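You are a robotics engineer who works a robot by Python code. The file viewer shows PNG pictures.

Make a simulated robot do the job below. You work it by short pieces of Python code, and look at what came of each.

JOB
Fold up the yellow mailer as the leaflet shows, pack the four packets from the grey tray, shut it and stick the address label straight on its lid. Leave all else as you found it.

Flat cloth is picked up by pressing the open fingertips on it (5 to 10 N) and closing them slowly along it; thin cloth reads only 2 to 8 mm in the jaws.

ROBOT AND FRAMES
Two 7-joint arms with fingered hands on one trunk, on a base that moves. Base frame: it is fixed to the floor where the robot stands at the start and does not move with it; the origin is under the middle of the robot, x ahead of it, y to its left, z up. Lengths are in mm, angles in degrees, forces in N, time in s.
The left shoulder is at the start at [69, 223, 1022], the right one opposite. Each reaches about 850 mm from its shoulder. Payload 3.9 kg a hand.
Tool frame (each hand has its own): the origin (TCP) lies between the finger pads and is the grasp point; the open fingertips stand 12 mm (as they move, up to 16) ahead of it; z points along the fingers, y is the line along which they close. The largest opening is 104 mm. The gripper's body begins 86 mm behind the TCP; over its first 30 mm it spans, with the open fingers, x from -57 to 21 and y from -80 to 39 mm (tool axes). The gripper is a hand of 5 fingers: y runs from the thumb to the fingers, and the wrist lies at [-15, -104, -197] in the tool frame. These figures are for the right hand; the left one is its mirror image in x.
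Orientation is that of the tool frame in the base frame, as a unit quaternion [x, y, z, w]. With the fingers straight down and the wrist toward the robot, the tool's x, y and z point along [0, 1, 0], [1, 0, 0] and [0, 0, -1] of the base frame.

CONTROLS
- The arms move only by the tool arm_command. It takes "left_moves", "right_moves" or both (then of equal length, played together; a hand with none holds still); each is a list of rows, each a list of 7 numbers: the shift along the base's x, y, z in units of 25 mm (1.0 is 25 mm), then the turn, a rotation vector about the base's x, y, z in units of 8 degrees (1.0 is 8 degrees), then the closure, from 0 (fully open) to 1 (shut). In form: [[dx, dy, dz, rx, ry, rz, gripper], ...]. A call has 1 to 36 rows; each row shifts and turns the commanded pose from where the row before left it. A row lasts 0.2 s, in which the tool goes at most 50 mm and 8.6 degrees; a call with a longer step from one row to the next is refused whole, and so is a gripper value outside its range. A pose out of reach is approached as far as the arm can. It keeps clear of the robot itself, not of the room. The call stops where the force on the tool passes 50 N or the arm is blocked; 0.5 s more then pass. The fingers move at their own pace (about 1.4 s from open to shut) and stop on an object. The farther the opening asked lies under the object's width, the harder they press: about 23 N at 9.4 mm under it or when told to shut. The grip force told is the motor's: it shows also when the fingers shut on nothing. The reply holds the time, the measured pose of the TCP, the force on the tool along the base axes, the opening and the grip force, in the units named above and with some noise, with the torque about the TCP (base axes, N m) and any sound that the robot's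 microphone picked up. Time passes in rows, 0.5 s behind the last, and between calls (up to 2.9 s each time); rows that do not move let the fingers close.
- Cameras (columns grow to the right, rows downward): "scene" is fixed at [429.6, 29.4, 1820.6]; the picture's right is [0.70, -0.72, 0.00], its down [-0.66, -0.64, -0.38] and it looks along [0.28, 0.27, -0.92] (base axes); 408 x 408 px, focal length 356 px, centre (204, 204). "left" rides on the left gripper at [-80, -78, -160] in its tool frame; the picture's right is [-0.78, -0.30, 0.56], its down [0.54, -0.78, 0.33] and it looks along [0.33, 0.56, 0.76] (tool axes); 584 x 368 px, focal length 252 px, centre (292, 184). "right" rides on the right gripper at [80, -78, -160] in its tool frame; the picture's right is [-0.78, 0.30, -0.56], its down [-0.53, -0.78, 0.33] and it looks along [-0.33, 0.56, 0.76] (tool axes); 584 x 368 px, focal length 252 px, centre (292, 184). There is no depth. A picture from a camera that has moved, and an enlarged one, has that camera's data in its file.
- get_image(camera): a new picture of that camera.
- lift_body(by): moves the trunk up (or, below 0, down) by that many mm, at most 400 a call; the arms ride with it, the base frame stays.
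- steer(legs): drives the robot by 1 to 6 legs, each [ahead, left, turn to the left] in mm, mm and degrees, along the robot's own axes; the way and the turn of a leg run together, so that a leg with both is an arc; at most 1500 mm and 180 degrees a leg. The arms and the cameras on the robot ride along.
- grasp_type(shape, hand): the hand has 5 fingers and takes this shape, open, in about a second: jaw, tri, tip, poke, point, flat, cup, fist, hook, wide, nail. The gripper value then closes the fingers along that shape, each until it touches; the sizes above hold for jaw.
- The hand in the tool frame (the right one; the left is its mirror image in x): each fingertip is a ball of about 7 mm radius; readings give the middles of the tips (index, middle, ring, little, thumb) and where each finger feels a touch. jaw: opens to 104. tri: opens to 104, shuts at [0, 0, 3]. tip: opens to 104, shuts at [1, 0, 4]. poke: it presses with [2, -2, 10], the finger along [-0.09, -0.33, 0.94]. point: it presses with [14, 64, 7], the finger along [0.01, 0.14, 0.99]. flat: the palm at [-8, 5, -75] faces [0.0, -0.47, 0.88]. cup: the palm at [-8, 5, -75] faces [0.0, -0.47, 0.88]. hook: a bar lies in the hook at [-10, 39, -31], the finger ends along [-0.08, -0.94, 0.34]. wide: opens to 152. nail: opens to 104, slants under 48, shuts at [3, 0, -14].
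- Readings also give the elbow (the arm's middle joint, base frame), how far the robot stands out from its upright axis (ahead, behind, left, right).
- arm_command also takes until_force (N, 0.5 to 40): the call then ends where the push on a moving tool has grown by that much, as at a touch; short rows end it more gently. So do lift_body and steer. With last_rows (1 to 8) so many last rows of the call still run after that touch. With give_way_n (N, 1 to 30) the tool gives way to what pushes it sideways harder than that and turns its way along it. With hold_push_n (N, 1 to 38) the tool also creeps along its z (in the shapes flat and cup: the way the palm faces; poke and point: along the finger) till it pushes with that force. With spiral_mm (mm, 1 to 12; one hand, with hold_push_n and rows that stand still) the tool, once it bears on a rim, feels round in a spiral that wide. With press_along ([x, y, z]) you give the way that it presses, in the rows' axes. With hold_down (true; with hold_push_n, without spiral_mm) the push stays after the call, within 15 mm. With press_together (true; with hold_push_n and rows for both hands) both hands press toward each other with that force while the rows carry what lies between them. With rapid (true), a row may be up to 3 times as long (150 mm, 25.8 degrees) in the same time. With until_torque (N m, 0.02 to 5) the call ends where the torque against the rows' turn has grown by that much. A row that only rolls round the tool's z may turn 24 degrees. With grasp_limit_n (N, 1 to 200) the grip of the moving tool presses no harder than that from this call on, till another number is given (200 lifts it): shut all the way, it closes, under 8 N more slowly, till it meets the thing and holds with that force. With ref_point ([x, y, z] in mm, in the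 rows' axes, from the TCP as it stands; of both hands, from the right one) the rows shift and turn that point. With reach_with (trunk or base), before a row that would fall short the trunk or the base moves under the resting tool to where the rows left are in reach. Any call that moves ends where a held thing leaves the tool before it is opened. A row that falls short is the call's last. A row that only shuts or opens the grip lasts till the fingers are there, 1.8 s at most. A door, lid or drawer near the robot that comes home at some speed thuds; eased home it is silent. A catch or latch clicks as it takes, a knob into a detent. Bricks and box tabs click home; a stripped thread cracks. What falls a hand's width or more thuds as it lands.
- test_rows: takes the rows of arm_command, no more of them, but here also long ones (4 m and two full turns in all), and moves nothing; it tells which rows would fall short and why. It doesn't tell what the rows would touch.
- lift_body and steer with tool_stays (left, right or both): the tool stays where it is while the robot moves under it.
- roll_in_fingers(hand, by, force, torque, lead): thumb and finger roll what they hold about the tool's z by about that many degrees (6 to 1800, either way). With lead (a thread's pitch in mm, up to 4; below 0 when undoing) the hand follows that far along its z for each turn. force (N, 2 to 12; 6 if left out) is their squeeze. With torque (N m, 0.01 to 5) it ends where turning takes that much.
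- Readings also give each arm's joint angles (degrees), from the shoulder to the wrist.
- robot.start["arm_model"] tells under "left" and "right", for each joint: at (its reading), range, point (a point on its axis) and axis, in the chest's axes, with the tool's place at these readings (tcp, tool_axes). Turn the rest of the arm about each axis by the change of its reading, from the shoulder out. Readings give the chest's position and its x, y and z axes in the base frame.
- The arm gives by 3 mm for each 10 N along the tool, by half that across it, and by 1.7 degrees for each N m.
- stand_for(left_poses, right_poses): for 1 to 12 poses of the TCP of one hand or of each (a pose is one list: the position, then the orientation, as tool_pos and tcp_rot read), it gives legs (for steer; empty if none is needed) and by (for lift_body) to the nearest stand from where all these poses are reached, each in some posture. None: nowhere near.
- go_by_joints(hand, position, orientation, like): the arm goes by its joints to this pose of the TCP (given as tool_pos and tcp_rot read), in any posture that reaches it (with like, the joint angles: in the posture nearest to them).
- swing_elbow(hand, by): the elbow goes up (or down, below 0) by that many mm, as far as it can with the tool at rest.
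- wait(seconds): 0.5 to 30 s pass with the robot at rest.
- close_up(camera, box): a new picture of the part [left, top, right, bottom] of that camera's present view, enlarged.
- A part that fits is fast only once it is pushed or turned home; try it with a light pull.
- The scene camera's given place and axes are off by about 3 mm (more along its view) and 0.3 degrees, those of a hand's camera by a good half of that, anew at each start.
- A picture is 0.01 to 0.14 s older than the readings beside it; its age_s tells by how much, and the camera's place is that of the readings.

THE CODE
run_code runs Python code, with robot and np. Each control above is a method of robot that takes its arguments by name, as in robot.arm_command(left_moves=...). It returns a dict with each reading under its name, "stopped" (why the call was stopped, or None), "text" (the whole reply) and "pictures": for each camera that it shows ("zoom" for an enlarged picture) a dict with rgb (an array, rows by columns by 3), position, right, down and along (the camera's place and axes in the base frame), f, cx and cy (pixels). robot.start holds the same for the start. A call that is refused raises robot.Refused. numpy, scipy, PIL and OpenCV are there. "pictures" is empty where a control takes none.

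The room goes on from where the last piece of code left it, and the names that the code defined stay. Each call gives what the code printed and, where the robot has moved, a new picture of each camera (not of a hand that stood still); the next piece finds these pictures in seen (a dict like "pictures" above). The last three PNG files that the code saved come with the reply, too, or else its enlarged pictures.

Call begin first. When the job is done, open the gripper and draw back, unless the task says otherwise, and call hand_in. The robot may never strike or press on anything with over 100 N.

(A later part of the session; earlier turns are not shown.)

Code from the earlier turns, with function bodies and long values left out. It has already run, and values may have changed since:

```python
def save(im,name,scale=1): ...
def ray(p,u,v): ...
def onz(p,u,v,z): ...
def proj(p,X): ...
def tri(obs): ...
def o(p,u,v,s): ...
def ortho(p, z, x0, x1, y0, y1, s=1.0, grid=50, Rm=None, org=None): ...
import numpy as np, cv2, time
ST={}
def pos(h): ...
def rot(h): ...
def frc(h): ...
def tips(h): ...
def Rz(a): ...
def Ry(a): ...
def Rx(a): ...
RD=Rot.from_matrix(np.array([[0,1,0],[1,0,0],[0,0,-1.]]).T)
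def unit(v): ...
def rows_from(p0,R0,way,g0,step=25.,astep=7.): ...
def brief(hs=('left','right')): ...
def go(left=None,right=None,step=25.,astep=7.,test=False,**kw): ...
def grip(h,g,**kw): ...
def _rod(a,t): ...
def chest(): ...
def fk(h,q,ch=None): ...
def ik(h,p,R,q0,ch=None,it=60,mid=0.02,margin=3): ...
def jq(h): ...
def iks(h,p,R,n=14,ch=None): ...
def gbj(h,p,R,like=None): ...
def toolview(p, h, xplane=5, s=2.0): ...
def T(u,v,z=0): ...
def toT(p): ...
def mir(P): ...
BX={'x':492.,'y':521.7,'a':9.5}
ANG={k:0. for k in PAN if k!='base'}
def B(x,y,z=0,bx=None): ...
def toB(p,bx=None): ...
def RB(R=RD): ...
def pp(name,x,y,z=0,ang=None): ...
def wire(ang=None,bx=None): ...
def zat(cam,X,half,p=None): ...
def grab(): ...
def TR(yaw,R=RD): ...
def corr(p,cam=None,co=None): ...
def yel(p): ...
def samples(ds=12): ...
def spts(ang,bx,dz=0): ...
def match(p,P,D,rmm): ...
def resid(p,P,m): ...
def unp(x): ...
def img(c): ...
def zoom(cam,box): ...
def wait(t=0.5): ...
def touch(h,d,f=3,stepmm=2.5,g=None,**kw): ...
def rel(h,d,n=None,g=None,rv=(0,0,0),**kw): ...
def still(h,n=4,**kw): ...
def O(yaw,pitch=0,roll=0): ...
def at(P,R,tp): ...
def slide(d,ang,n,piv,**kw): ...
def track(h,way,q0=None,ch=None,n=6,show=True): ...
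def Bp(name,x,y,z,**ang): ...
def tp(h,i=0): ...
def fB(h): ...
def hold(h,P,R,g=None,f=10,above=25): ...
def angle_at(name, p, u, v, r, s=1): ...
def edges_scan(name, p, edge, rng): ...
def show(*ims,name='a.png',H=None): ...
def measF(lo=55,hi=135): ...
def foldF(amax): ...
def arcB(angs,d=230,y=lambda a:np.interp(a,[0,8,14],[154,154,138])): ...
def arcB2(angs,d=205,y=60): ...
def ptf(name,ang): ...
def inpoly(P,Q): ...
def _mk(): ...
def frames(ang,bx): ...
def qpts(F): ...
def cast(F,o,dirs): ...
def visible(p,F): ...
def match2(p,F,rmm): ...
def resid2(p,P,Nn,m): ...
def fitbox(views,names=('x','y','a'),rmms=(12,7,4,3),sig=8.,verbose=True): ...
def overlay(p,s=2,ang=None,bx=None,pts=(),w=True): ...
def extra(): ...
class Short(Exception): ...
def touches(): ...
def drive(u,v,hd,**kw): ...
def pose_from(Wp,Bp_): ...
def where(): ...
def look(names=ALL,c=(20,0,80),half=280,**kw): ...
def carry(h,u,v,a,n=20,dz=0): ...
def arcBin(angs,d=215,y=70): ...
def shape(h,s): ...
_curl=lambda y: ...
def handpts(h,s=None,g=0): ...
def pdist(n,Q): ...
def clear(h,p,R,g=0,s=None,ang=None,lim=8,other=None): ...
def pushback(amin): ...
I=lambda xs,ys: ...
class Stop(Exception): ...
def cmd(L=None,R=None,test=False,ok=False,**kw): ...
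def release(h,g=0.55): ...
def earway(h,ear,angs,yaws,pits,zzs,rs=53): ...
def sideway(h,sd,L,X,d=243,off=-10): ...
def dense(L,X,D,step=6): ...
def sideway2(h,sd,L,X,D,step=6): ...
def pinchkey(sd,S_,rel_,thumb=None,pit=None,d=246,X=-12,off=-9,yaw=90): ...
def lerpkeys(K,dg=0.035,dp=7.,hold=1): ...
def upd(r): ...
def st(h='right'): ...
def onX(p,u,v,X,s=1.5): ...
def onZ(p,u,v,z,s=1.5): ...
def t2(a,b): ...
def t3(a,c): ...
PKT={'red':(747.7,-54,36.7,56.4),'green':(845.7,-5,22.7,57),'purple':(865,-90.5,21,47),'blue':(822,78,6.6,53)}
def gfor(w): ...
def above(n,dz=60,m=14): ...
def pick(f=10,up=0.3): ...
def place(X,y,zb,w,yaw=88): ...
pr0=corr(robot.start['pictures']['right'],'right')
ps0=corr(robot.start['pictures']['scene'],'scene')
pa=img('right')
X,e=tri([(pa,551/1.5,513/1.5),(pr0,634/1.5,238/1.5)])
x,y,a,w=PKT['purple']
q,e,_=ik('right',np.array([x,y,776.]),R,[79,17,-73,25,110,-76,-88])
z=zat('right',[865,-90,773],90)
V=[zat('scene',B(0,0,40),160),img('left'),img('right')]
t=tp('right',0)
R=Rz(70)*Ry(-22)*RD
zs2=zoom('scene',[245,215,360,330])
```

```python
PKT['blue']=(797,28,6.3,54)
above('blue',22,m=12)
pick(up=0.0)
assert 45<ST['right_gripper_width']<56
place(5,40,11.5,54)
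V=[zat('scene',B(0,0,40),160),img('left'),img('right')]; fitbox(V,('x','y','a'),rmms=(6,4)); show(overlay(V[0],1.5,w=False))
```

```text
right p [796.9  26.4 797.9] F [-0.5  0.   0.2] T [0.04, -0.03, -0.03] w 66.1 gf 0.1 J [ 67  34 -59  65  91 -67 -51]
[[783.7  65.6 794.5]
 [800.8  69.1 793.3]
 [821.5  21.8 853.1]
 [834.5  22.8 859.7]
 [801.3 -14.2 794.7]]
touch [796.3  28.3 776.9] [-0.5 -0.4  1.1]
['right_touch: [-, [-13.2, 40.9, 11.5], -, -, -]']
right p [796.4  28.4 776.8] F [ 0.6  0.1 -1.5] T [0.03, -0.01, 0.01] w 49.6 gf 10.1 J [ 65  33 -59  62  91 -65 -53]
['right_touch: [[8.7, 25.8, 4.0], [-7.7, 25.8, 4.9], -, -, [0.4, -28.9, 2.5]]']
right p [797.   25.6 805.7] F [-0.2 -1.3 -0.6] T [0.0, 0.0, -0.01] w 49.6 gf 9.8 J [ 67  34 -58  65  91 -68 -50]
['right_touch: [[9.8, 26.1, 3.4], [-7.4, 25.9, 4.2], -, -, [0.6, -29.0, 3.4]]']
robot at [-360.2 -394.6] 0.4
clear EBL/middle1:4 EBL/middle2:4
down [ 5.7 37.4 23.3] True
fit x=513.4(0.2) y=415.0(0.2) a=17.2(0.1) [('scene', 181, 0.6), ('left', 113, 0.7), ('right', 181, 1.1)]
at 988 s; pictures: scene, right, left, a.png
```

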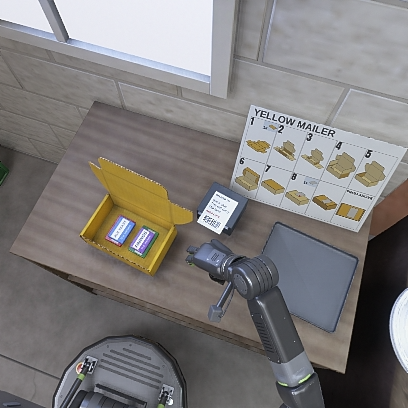

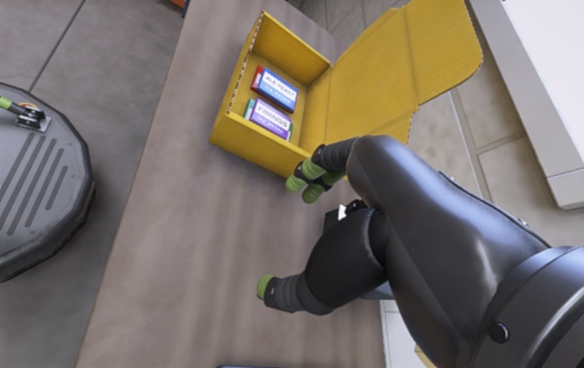

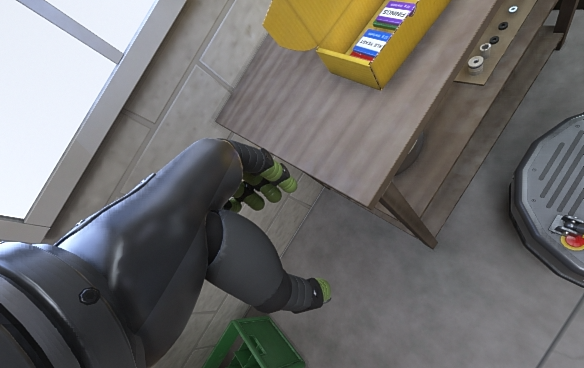

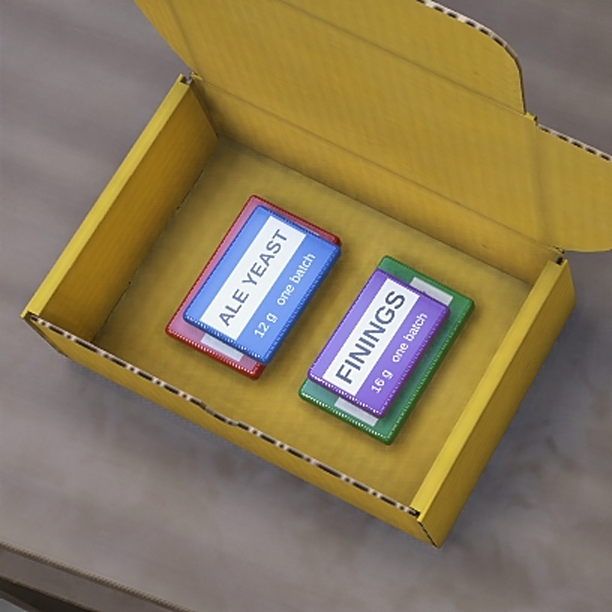

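```python
zs=zat('scene',B(0,0,20),130)
save(ortho(zs,15,-90,90,-130,130,4,grid=20,Rm=Rz(BX['a']).as_matrix(),org=B(0,0,0)),'b.png')
go(left=[(T(-20,-100,1020),TR(-50),0.28)])
drive(-362,-345,-6)
shape('right','point')
go(left=[(B(-30,230,190),O(-55,5),0.28)],right=[(B(-30,-270,190),O(55,10),0)])
ANG.update(EBL=90,EFL=90)
V=look(('x','y','a','F','B','lid','DL','DR','tuck')); where()
for X in(8,14,20): print(X,clear('left',B(X,44,12),O(-90,0.8),0.28,ang={'B':88,'lid':0},lim=10))
```

```text
robot at [-362.4 -351.6] -6.4
fit x=513.6(0.2) y=414.6(0.2) a=17.3(0.1) F=91.1(0.3) B=84.6(0.8) lid=1.5(1.2) DL=-15.0(1.0) DR=-8.4(1.2) tuck=1.1(1.0) [('scene', 221, 0.6), ('left', 205, 0.9), ('right', 205, 1.0)]
box in table frame [ 164.4 -340.9] -7.9
8 base/thumb3:0 base/middle3:0 base/index3:1 table/thumb3:3 base/ring3:4
14 base/thumb3:0 base/middle3:0 base/index3:1 table/thumb3:3 lid/palm:4 base/ring3:4
20 lid/palm:-2 base/thumb3:0 base/middle3:0 base/index3:1 DL/wrist:1 B/little1:2
at 996 s; pictures: scene, right, left, b.png, a.png
```

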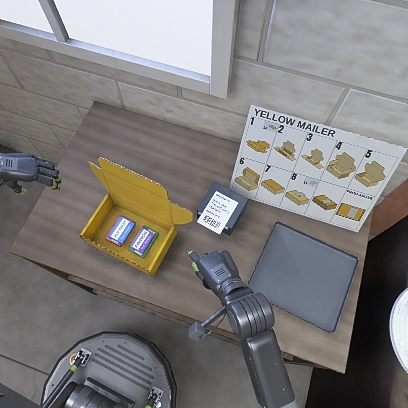

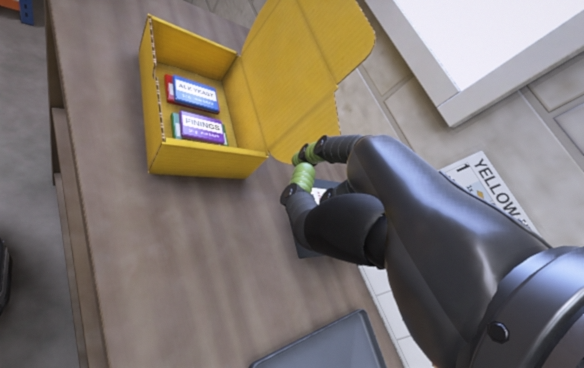

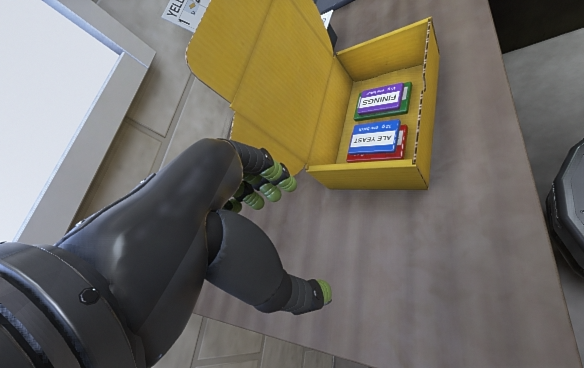

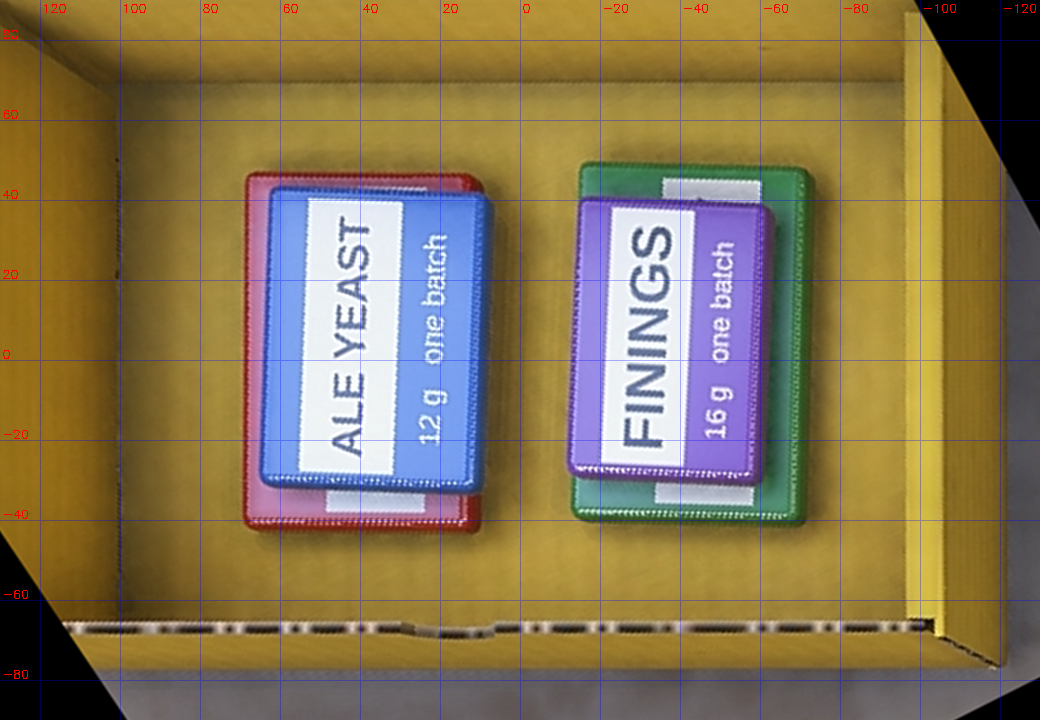

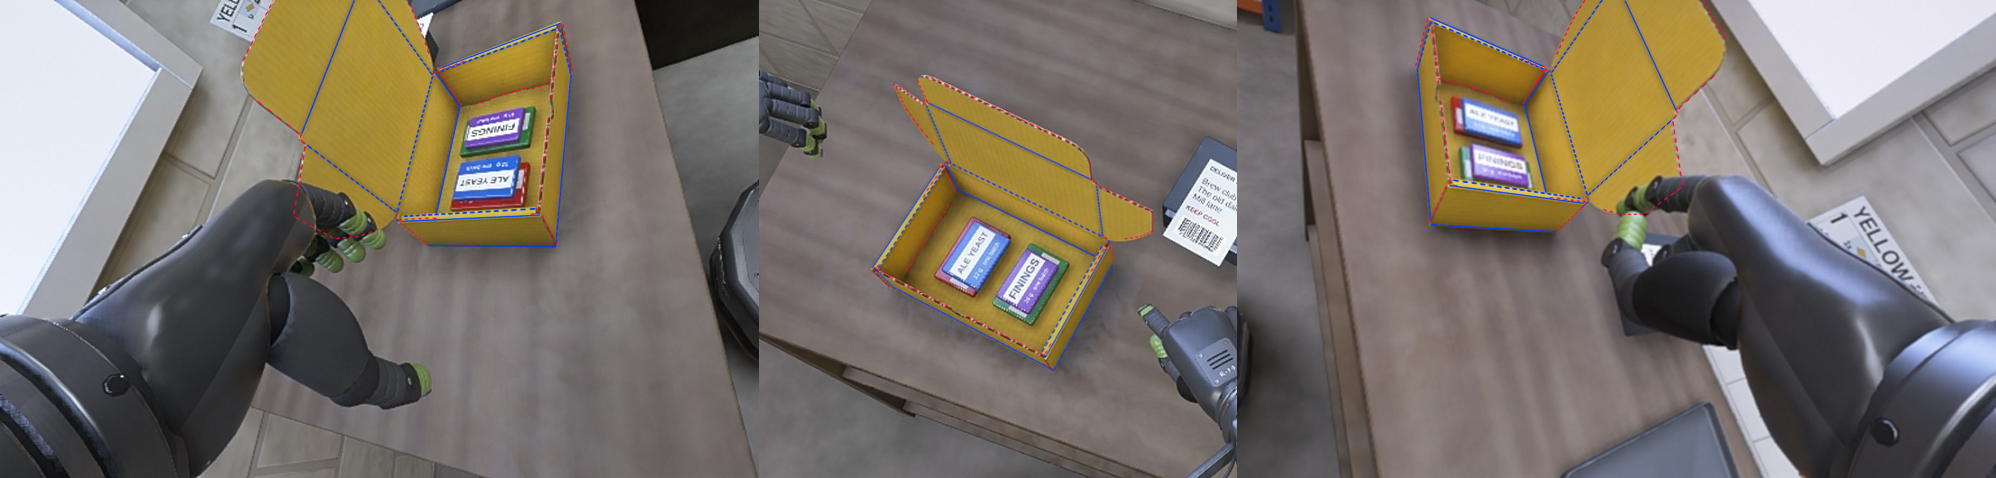

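```python
import inspect
import os
print(os.getcwd(), os.listdir('.')[:60])
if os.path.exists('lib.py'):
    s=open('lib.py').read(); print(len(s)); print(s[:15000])
```

```text
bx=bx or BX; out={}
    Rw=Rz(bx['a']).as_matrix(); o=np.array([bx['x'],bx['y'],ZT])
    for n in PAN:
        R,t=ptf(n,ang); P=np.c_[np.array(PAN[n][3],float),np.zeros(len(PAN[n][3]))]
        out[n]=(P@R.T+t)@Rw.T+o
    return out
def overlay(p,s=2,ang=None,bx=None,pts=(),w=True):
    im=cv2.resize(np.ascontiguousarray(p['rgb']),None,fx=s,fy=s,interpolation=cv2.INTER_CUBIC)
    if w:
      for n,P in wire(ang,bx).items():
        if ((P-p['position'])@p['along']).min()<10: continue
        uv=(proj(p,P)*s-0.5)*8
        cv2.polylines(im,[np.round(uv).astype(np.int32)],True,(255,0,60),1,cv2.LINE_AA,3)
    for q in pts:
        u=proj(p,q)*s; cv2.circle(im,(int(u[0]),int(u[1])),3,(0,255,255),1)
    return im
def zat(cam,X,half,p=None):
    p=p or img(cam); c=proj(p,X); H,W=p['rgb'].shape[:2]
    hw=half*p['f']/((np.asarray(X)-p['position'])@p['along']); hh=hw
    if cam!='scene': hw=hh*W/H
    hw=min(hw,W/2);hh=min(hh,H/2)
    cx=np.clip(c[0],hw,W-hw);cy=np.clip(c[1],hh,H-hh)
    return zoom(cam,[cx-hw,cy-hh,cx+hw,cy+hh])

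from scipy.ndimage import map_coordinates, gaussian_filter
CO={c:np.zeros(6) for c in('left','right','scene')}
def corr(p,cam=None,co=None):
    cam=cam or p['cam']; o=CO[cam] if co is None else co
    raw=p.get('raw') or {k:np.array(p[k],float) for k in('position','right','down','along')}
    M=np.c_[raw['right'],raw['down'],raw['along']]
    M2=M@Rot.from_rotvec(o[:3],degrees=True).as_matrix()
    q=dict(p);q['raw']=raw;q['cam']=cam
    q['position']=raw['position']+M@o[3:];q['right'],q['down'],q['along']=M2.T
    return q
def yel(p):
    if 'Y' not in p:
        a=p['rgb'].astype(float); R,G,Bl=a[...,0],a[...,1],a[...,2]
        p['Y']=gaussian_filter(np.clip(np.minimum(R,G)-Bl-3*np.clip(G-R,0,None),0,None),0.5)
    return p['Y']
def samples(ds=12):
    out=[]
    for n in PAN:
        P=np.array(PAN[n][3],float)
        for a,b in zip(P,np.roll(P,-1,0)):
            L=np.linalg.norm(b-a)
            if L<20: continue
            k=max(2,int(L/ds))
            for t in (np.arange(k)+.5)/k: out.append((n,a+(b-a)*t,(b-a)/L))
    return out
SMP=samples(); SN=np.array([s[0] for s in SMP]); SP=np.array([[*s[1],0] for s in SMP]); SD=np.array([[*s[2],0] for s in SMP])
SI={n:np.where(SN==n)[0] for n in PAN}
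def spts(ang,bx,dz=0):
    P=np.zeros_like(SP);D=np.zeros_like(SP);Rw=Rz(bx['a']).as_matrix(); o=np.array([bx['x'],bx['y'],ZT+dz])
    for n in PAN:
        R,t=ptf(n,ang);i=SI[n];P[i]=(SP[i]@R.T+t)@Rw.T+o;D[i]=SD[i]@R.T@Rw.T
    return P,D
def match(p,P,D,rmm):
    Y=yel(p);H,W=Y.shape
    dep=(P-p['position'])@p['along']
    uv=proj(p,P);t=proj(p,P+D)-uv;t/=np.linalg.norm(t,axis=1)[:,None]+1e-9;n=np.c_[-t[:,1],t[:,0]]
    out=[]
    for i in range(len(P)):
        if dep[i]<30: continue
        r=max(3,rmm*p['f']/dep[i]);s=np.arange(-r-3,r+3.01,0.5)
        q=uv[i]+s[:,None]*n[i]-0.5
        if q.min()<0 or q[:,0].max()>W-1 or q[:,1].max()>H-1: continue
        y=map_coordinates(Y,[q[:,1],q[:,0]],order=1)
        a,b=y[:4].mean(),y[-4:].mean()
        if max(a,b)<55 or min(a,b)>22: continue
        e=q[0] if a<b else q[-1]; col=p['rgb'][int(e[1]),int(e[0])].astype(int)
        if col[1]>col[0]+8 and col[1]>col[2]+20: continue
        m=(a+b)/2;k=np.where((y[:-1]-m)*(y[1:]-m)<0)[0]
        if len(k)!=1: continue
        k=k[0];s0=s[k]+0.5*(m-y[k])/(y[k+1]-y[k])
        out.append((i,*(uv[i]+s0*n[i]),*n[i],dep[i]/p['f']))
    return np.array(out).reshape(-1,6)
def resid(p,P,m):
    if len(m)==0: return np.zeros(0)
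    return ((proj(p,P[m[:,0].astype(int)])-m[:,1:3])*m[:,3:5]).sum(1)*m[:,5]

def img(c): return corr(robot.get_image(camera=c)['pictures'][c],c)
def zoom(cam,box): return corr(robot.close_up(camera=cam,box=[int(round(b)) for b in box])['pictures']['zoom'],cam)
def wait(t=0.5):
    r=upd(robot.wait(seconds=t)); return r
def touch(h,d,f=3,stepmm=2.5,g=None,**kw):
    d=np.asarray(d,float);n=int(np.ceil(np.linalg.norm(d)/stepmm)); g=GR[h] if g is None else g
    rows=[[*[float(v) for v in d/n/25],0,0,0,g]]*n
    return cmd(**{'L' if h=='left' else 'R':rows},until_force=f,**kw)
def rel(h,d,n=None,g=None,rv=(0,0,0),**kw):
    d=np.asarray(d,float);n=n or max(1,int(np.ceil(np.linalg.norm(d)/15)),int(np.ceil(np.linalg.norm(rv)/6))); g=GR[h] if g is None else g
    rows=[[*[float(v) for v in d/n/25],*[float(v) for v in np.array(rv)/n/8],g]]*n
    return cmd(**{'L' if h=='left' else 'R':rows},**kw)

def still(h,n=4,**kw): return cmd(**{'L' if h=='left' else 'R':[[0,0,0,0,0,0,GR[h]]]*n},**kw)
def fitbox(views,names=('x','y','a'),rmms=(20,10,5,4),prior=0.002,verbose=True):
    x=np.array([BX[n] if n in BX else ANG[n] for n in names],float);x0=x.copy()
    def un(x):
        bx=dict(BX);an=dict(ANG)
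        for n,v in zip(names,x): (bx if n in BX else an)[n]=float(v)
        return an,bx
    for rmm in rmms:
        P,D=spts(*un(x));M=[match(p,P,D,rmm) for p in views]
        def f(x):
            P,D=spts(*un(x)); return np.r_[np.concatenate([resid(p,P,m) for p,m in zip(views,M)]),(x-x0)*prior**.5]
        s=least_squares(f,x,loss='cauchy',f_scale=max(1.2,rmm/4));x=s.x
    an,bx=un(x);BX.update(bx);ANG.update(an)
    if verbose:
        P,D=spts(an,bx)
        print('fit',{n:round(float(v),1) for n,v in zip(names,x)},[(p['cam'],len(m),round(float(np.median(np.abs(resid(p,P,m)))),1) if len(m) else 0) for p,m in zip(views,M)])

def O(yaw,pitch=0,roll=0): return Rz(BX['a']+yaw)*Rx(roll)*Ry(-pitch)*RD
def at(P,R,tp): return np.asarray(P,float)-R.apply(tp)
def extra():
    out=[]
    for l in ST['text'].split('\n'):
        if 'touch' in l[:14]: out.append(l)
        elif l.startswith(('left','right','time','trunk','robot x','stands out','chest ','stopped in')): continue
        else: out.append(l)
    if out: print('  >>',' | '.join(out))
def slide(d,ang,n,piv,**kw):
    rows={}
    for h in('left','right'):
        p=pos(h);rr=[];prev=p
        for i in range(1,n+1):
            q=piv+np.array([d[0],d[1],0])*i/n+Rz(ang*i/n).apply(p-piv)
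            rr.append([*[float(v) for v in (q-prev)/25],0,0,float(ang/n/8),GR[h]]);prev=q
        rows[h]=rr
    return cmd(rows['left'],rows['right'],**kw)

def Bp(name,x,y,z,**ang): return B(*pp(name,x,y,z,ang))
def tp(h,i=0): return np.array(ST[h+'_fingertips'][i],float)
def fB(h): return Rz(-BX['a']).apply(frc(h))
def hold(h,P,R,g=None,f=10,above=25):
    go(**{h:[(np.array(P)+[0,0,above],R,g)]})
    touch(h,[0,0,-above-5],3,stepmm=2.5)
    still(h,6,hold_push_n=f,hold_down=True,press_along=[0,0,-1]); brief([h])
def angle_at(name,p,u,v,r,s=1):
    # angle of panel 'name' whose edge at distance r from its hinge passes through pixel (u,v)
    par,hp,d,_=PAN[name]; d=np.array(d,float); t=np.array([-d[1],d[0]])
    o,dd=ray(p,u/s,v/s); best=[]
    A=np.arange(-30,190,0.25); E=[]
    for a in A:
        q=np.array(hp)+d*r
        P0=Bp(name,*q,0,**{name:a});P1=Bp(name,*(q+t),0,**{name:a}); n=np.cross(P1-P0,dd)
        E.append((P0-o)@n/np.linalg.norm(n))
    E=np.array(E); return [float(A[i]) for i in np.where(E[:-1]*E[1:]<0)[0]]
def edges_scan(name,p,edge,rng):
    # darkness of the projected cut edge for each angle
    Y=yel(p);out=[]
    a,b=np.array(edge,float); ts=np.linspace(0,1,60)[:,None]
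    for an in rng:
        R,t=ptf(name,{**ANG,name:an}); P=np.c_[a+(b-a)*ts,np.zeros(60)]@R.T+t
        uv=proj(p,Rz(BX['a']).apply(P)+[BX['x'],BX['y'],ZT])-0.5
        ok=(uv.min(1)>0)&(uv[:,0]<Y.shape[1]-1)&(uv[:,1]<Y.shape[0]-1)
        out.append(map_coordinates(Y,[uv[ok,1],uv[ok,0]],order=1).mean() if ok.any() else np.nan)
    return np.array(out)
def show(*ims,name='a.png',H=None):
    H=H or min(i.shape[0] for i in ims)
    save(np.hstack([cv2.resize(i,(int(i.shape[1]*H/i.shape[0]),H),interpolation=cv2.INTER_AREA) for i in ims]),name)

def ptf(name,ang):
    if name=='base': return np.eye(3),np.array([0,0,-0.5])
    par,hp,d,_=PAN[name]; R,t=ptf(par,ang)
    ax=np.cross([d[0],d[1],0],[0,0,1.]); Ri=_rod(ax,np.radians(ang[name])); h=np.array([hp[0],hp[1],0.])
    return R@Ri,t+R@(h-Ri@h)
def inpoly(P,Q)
at 996 s; pictures: none, as the robot has not moved
```

```python
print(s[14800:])
a=img('scene');l=img('left');r=img('right')
z=zat('scene',B(120,-40,0),380)
save(z['rgb'],'z.png'); show(overlay(l),overlay(r),name='a.png')
```

```text
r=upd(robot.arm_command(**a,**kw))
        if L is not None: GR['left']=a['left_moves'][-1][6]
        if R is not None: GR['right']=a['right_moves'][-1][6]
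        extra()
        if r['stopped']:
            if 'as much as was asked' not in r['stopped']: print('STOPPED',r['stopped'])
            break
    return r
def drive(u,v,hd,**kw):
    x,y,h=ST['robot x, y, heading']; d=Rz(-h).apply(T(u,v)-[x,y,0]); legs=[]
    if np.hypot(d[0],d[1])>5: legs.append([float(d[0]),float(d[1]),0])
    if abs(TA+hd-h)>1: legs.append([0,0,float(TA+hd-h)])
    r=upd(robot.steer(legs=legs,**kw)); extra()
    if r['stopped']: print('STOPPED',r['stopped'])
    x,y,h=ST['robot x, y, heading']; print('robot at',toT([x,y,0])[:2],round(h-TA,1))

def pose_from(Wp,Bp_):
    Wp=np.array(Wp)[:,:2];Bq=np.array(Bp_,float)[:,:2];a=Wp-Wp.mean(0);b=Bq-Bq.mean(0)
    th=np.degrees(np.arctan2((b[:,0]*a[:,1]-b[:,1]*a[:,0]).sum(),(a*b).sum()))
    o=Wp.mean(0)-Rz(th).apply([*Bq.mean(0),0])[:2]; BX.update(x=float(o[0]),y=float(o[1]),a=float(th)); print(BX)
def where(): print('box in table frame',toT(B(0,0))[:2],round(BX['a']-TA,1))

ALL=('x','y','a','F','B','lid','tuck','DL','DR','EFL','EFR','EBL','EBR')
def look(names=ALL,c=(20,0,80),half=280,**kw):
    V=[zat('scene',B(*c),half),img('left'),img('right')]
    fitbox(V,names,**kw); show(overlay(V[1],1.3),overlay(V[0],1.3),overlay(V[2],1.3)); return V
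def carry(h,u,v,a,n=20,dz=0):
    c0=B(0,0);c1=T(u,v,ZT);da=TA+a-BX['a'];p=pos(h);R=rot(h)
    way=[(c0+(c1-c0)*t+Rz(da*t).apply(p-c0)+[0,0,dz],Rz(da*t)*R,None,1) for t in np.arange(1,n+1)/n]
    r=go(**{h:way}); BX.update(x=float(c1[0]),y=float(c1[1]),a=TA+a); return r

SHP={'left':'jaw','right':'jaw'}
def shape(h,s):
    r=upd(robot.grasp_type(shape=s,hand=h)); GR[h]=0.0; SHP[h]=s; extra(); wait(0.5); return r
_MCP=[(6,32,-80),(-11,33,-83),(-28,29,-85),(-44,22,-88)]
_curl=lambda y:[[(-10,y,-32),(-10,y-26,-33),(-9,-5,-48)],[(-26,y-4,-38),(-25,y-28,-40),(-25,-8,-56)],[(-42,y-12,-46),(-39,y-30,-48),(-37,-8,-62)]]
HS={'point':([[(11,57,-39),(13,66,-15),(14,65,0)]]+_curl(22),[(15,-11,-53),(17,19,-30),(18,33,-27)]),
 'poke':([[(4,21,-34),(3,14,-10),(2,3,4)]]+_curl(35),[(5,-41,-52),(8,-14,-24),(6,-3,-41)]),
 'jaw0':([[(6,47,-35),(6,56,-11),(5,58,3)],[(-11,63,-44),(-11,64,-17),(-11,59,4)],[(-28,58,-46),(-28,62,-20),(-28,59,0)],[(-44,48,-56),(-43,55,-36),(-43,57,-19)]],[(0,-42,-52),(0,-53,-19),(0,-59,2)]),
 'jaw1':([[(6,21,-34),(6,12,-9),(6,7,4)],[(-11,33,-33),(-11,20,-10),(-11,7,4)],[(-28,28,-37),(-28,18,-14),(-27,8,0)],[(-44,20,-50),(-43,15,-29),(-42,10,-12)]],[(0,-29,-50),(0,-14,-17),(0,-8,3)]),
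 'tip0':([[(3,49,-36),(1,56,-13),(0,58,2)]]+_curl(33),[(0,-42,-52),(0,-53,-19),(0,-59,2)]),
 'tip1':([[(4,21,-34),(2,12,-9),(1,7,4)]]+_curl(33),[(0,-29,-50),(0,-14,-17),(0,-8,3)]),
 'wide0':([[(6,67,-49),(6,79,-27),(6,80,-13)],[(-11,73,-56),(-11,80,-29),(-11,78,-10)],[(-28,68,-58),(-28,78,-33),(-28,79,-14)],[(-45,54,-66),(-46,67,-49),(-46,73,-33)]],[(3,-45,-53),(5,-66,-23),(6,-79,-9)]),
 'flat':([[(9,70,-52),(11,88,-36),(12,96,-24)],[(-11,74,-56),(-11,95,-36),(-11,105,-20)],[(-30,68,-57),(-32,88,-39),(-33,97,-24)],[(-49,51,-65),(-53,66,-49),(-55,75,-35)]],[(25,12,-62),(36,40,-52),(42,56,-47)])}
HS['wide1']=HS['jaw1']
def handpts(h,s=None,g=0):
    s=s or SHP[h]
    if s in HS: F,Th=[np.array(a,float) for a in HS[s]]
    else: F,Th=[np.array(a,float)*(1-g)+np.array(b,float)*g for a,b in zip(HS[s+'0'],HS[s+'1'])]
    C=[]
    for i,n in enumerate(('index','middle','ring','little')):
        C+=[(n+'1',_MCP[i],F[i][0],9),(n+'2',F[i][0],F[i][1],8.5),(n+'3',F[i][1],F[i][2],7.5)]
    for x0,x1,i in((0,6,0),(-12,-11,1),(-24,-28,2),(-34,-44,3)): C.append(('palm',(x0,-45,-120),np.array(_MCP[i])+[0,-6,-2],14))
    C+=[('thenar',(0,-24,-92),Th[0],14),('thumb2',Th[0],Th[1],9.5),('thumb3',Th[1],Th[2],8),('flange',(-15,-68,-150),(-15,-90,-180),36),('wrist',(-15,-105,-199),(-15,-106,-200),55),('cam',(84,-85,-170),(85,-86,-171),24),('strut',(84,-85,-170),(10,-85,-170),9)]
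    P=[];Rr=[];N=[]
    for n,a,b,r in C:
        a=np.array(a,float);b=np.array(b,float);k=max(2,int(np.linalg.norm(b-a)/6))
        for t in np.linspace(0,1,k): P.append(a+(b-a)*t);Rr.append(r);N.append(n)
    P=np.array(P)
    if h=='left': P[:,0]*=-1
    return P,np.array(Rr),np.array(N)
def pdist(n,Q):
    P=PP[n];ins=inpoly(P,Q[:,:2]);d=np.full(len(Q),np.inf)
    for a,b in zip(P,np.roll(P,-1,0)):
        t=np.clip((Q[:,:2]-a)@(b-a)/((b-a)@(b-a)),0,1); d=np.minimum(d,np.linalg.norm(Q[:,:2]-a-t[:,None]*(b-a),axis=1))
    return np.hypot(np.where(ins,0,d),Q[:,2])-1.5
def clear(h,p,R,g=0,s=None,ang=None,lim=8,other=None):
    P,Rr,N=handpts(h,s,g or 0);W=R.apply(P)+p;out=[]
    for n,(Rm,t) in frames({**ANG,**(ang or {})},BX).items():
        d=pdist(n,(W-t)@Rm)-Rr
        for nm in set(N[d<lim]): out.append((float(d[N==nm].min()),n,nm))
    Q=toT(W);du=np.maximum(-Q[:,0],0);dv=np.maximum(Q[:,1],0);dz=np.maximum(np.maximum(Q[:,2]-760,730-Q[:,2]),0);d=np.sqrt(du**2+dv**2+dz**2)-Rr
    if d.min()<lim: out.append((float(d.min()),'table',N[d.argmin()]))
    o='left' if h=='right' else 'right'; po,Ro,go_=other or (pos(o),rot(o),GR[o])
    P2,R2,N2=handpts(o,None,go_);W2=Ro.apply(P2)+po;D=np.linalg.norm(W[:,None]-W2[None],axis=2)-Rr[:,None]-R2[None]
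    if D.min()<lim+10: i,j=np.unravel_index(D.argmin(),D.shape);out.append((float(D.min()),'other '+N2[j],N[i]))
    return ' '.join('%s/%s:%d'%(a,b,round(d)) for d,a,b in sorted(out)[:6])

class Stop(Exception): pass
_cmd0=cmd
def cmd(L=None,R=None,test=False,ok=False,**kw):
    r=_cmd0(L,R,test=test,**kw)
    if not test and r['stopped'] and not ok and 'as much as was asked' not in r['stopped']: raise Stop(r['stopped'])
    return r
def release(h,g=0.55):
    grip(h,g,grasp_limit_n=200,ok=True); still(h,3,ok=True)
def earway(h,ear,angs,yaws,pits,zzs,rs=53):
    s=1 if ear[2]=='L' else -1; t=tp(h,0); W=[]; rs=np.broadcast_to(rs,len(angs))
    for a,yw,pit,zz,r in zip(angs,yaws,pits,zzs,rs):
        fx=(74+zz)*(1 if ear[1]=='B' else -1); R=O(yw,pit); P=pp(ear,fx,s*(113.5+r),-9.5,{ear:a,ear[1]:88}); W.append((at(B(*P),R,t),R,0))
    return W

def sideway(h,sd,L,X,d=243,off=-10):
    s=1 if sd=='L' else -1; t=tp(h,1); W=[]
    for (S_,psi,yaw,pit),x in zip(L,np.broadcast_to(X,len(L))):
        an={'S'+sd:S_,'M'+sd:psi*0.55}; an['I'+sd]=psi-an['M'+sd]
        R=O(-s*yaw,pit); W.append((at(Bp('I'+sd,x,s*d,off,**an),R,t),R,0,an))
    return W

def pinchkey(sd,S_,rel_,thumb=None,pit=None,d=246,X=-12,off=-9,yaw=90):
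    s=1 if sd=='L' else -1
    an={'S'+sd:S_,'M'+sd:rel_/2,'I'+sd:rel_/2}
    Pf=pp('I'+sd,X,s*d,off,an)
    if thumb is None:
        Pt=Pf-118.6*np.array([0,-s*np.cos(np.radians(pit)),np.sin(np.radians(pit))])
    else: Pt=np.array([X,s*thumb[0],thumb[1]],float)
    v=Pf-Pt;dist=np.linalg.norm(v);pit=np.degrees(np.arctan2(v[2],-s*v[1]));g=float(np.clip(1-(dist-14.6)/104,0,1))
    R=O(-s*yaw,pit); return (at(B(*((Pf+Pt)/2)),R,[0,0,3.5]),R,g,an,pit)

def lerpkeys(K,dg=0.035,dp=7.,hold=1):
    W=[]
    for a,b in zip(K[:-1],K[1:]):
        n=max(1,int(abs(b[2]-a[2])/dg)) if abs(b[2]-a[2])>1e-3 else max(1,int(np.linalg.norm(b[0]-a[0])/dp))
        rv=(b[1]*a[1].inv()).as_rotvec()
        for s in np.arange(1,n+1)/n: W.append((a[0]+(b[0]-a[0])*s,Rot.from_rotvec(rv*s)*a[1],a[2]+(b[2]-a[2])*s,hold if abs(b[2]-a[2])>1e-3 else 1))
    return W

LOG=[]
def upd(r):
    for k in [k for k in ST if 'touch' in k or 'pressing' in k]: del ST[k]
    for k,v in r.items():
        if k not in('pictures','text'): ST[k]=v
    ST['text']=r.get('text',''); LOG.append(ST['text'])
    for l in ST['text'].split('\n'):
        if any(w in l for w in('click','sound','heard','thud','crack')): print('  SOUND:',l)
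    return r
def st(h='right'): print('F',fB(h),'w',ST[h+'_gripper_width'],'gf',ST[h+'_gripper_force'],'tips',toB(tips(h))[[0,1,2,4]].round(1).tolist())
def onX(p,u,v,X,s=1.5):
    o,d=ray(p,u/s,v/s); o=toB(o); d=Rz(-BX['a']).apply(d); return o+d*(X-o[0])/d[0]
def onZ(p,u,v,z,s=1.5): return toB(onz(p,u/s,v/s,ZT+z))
at 996 s; pictures: z.png
```

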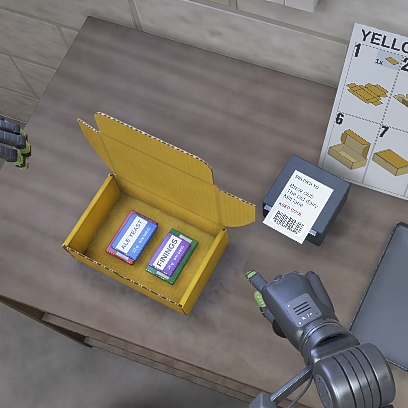

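```python
im=np.hstack([overlay(l,1.4),overlay(r,1.4)]); save(im,'b1.png')
z=zoom('scene',[255,60,375,180]); save(cv2.resize(z['rgb'],None,fx=2,fy=2,interpolation=cv2.INTER_CUBIC),'b2.png')
print(proj(a,B(300,-400,100)))
save(cv2.resize(a['rgb'],None,fx=2,fy=2,interpolation=cv2.INTER_CUBIC),'b3.png')
print(ST['text'])
```

```text
[296.1 198.8]
time: 996.0
left_tool_pos: [418.8, 626.3, 951.8]
left_tcp_rot: [0.896, 0.441, 0.02, 0.038]
left_contact_force: [0.5, -0.1, 0.1]
left_torque: [0.01, 0.0, -0.03]
left_gripper_width: 74.9
left_gripper_force: 0.1
left_shape: jaw
left_fingertips: [[-6.3, 44.0, 4.7], [11.3, 44.7, 4.0], [27.4, 44.7, -0.1], [42.0, 44.8, -12.1], [0.4, -45.1, 3.5]]
left_joint angles: [-44.7, 117.4, 39.9, 96.0, 138.2, -43.2, -50.1]
left_elbow: [35.5, 714.6, 1209.6]
right_tool_pos: [564.2, 148.1, 952.0]
right_tcp_rot: [0.154, 0.984, 0.086, 0.016]
right_contact_force: [0.2, 0.3, -0.1]
right_torque: [0.04, 0.0, 0.01]
right_gripper_width: 0.3
right_gripper_force: 0.1
right_shape: point
right_fingertips: [[14.0, 62.9, 0.7], [-11.0, -7.4, -57.0], [-24.6, -10.1, -61.6], [-36.9, -8.9, -66.7], [17.6, 31.5, -27.6]]
right_joint angles: [62.4, 60.4, -46.3, 111.0, 88.6, -62.3, -11.2]
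right_elbow: [381.0, -233.9, 1035.8]
left joints allow a turn about the tool's z of: [120.0, -40.0]
right joints allow a turn about the tool's z of: [160.0, -170.0]
trunk travel left (down, up): [-236.0, 156.0]
robot x, y, heading: [41.5, 180.5, 18.8]
stands out: [571.0, 400.0, 583.0, 579.0]
chest position: [35.4, 180.2, 1119.5]
chest axes: [[0.9424, 0.3226, -0.0889], [-0.3239, 0.9461, -0.0003], [0.0841, 0.0291, 0.996]]
at 996 s; pictures: b1.png, b2.png, b3.png
```

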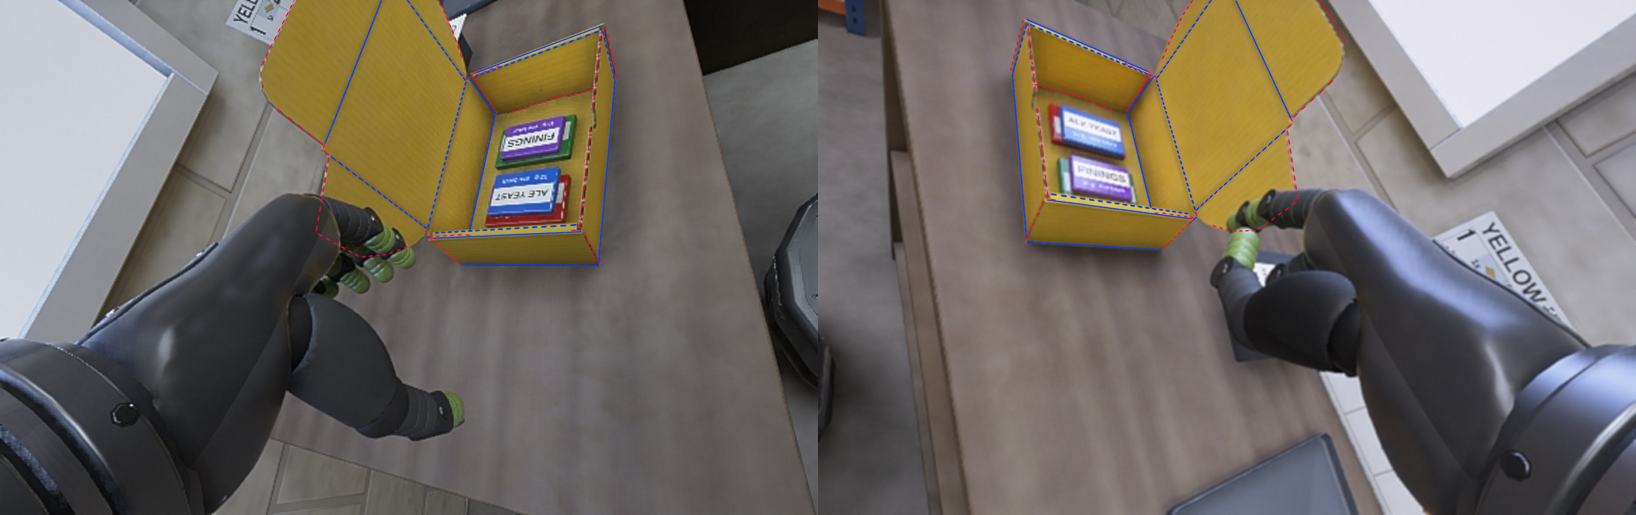

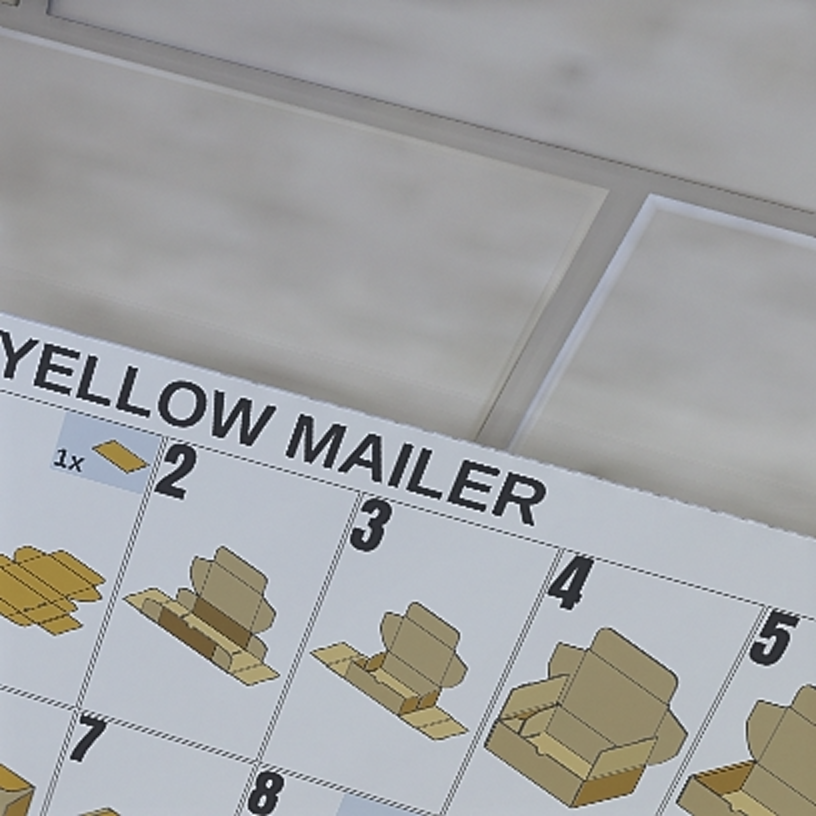

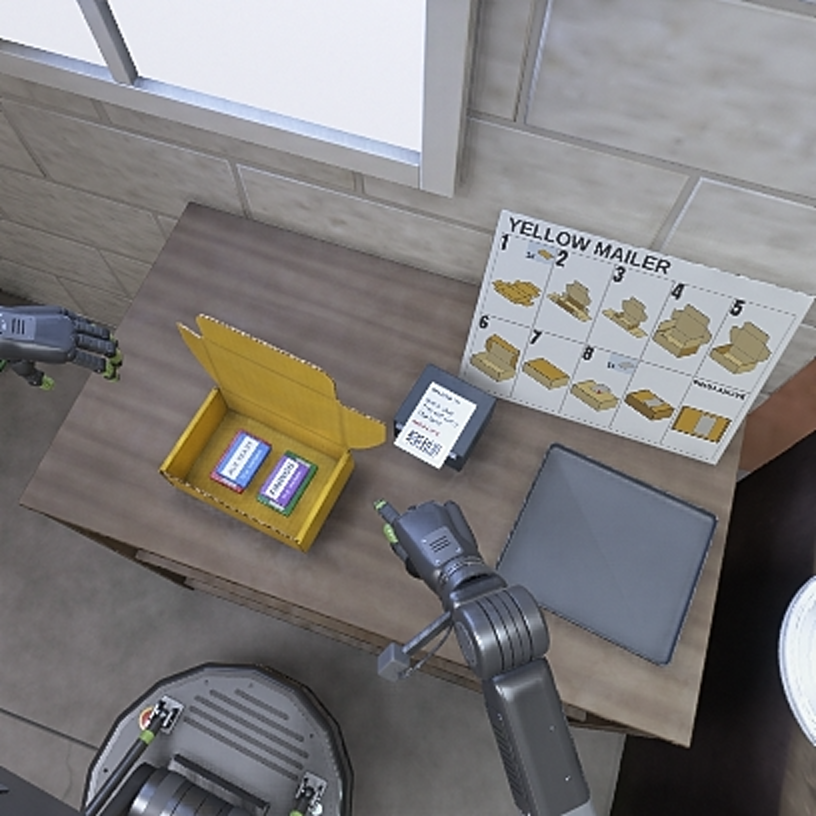

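```python
z1=zoom('scene',[228,150,296,218]); z2=zoom('scene',[278,165,346,233]); z3=zoom('scene',[312,175,380,243])
save(np.hstack([cv2.resize(q['rgb'],None,fx=1.4,fy=1.4,interpolation=cv2.INTER_CUBIC) for q in (z1,z2,z3)]),'b1.png')
z4=zoom('scene',[188,175,256,243]); save(cv2.resize(z4['rgb'],None,fx=2,fy=2,interpolation=cv2.INTER_CUBIC),'b2.png')
```

```text
at 996 s; pictures: b1.png, b2.png
```

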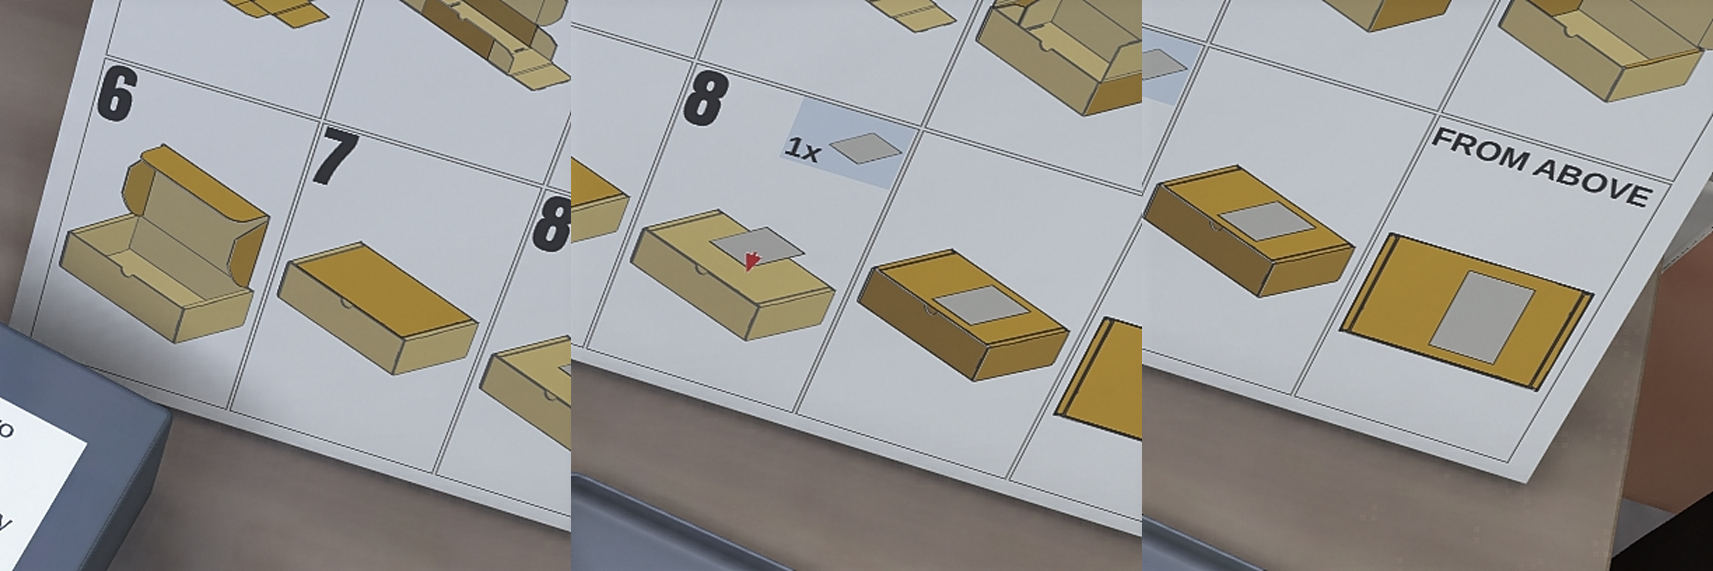

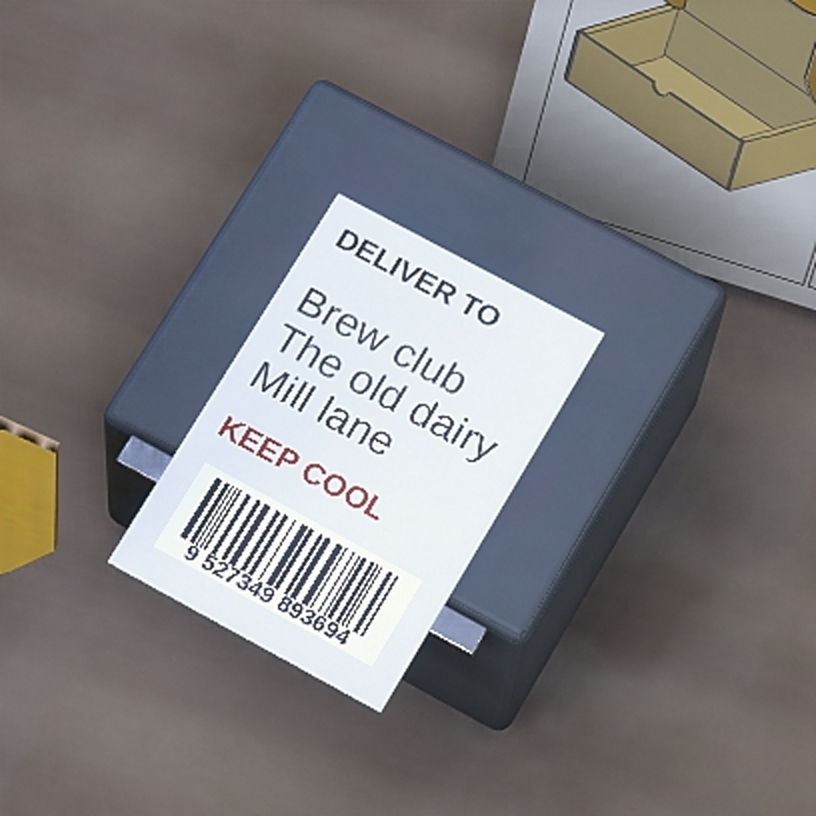

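```python
go(right=[(B(40,-300,200),O(5,10),None)])
r1=img('right'); save(cv2.resize(r1['rgb'],None,fx=2,fy=2,interpolation=cv2.INTER_CUBIC),'b1.png')
zr=zat('right',B(200,-200,60),100); save(cv2.resize(zr['rgb'],None,fx=2,fy=2,interpolation=cv2.INTER_CUBIC),'b2.png')
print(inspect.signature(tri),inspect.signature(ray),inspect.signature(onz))
```

```text
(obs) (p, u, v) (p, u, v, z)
at 998 s; pictures: scene, right, b1.png, b2.png
```

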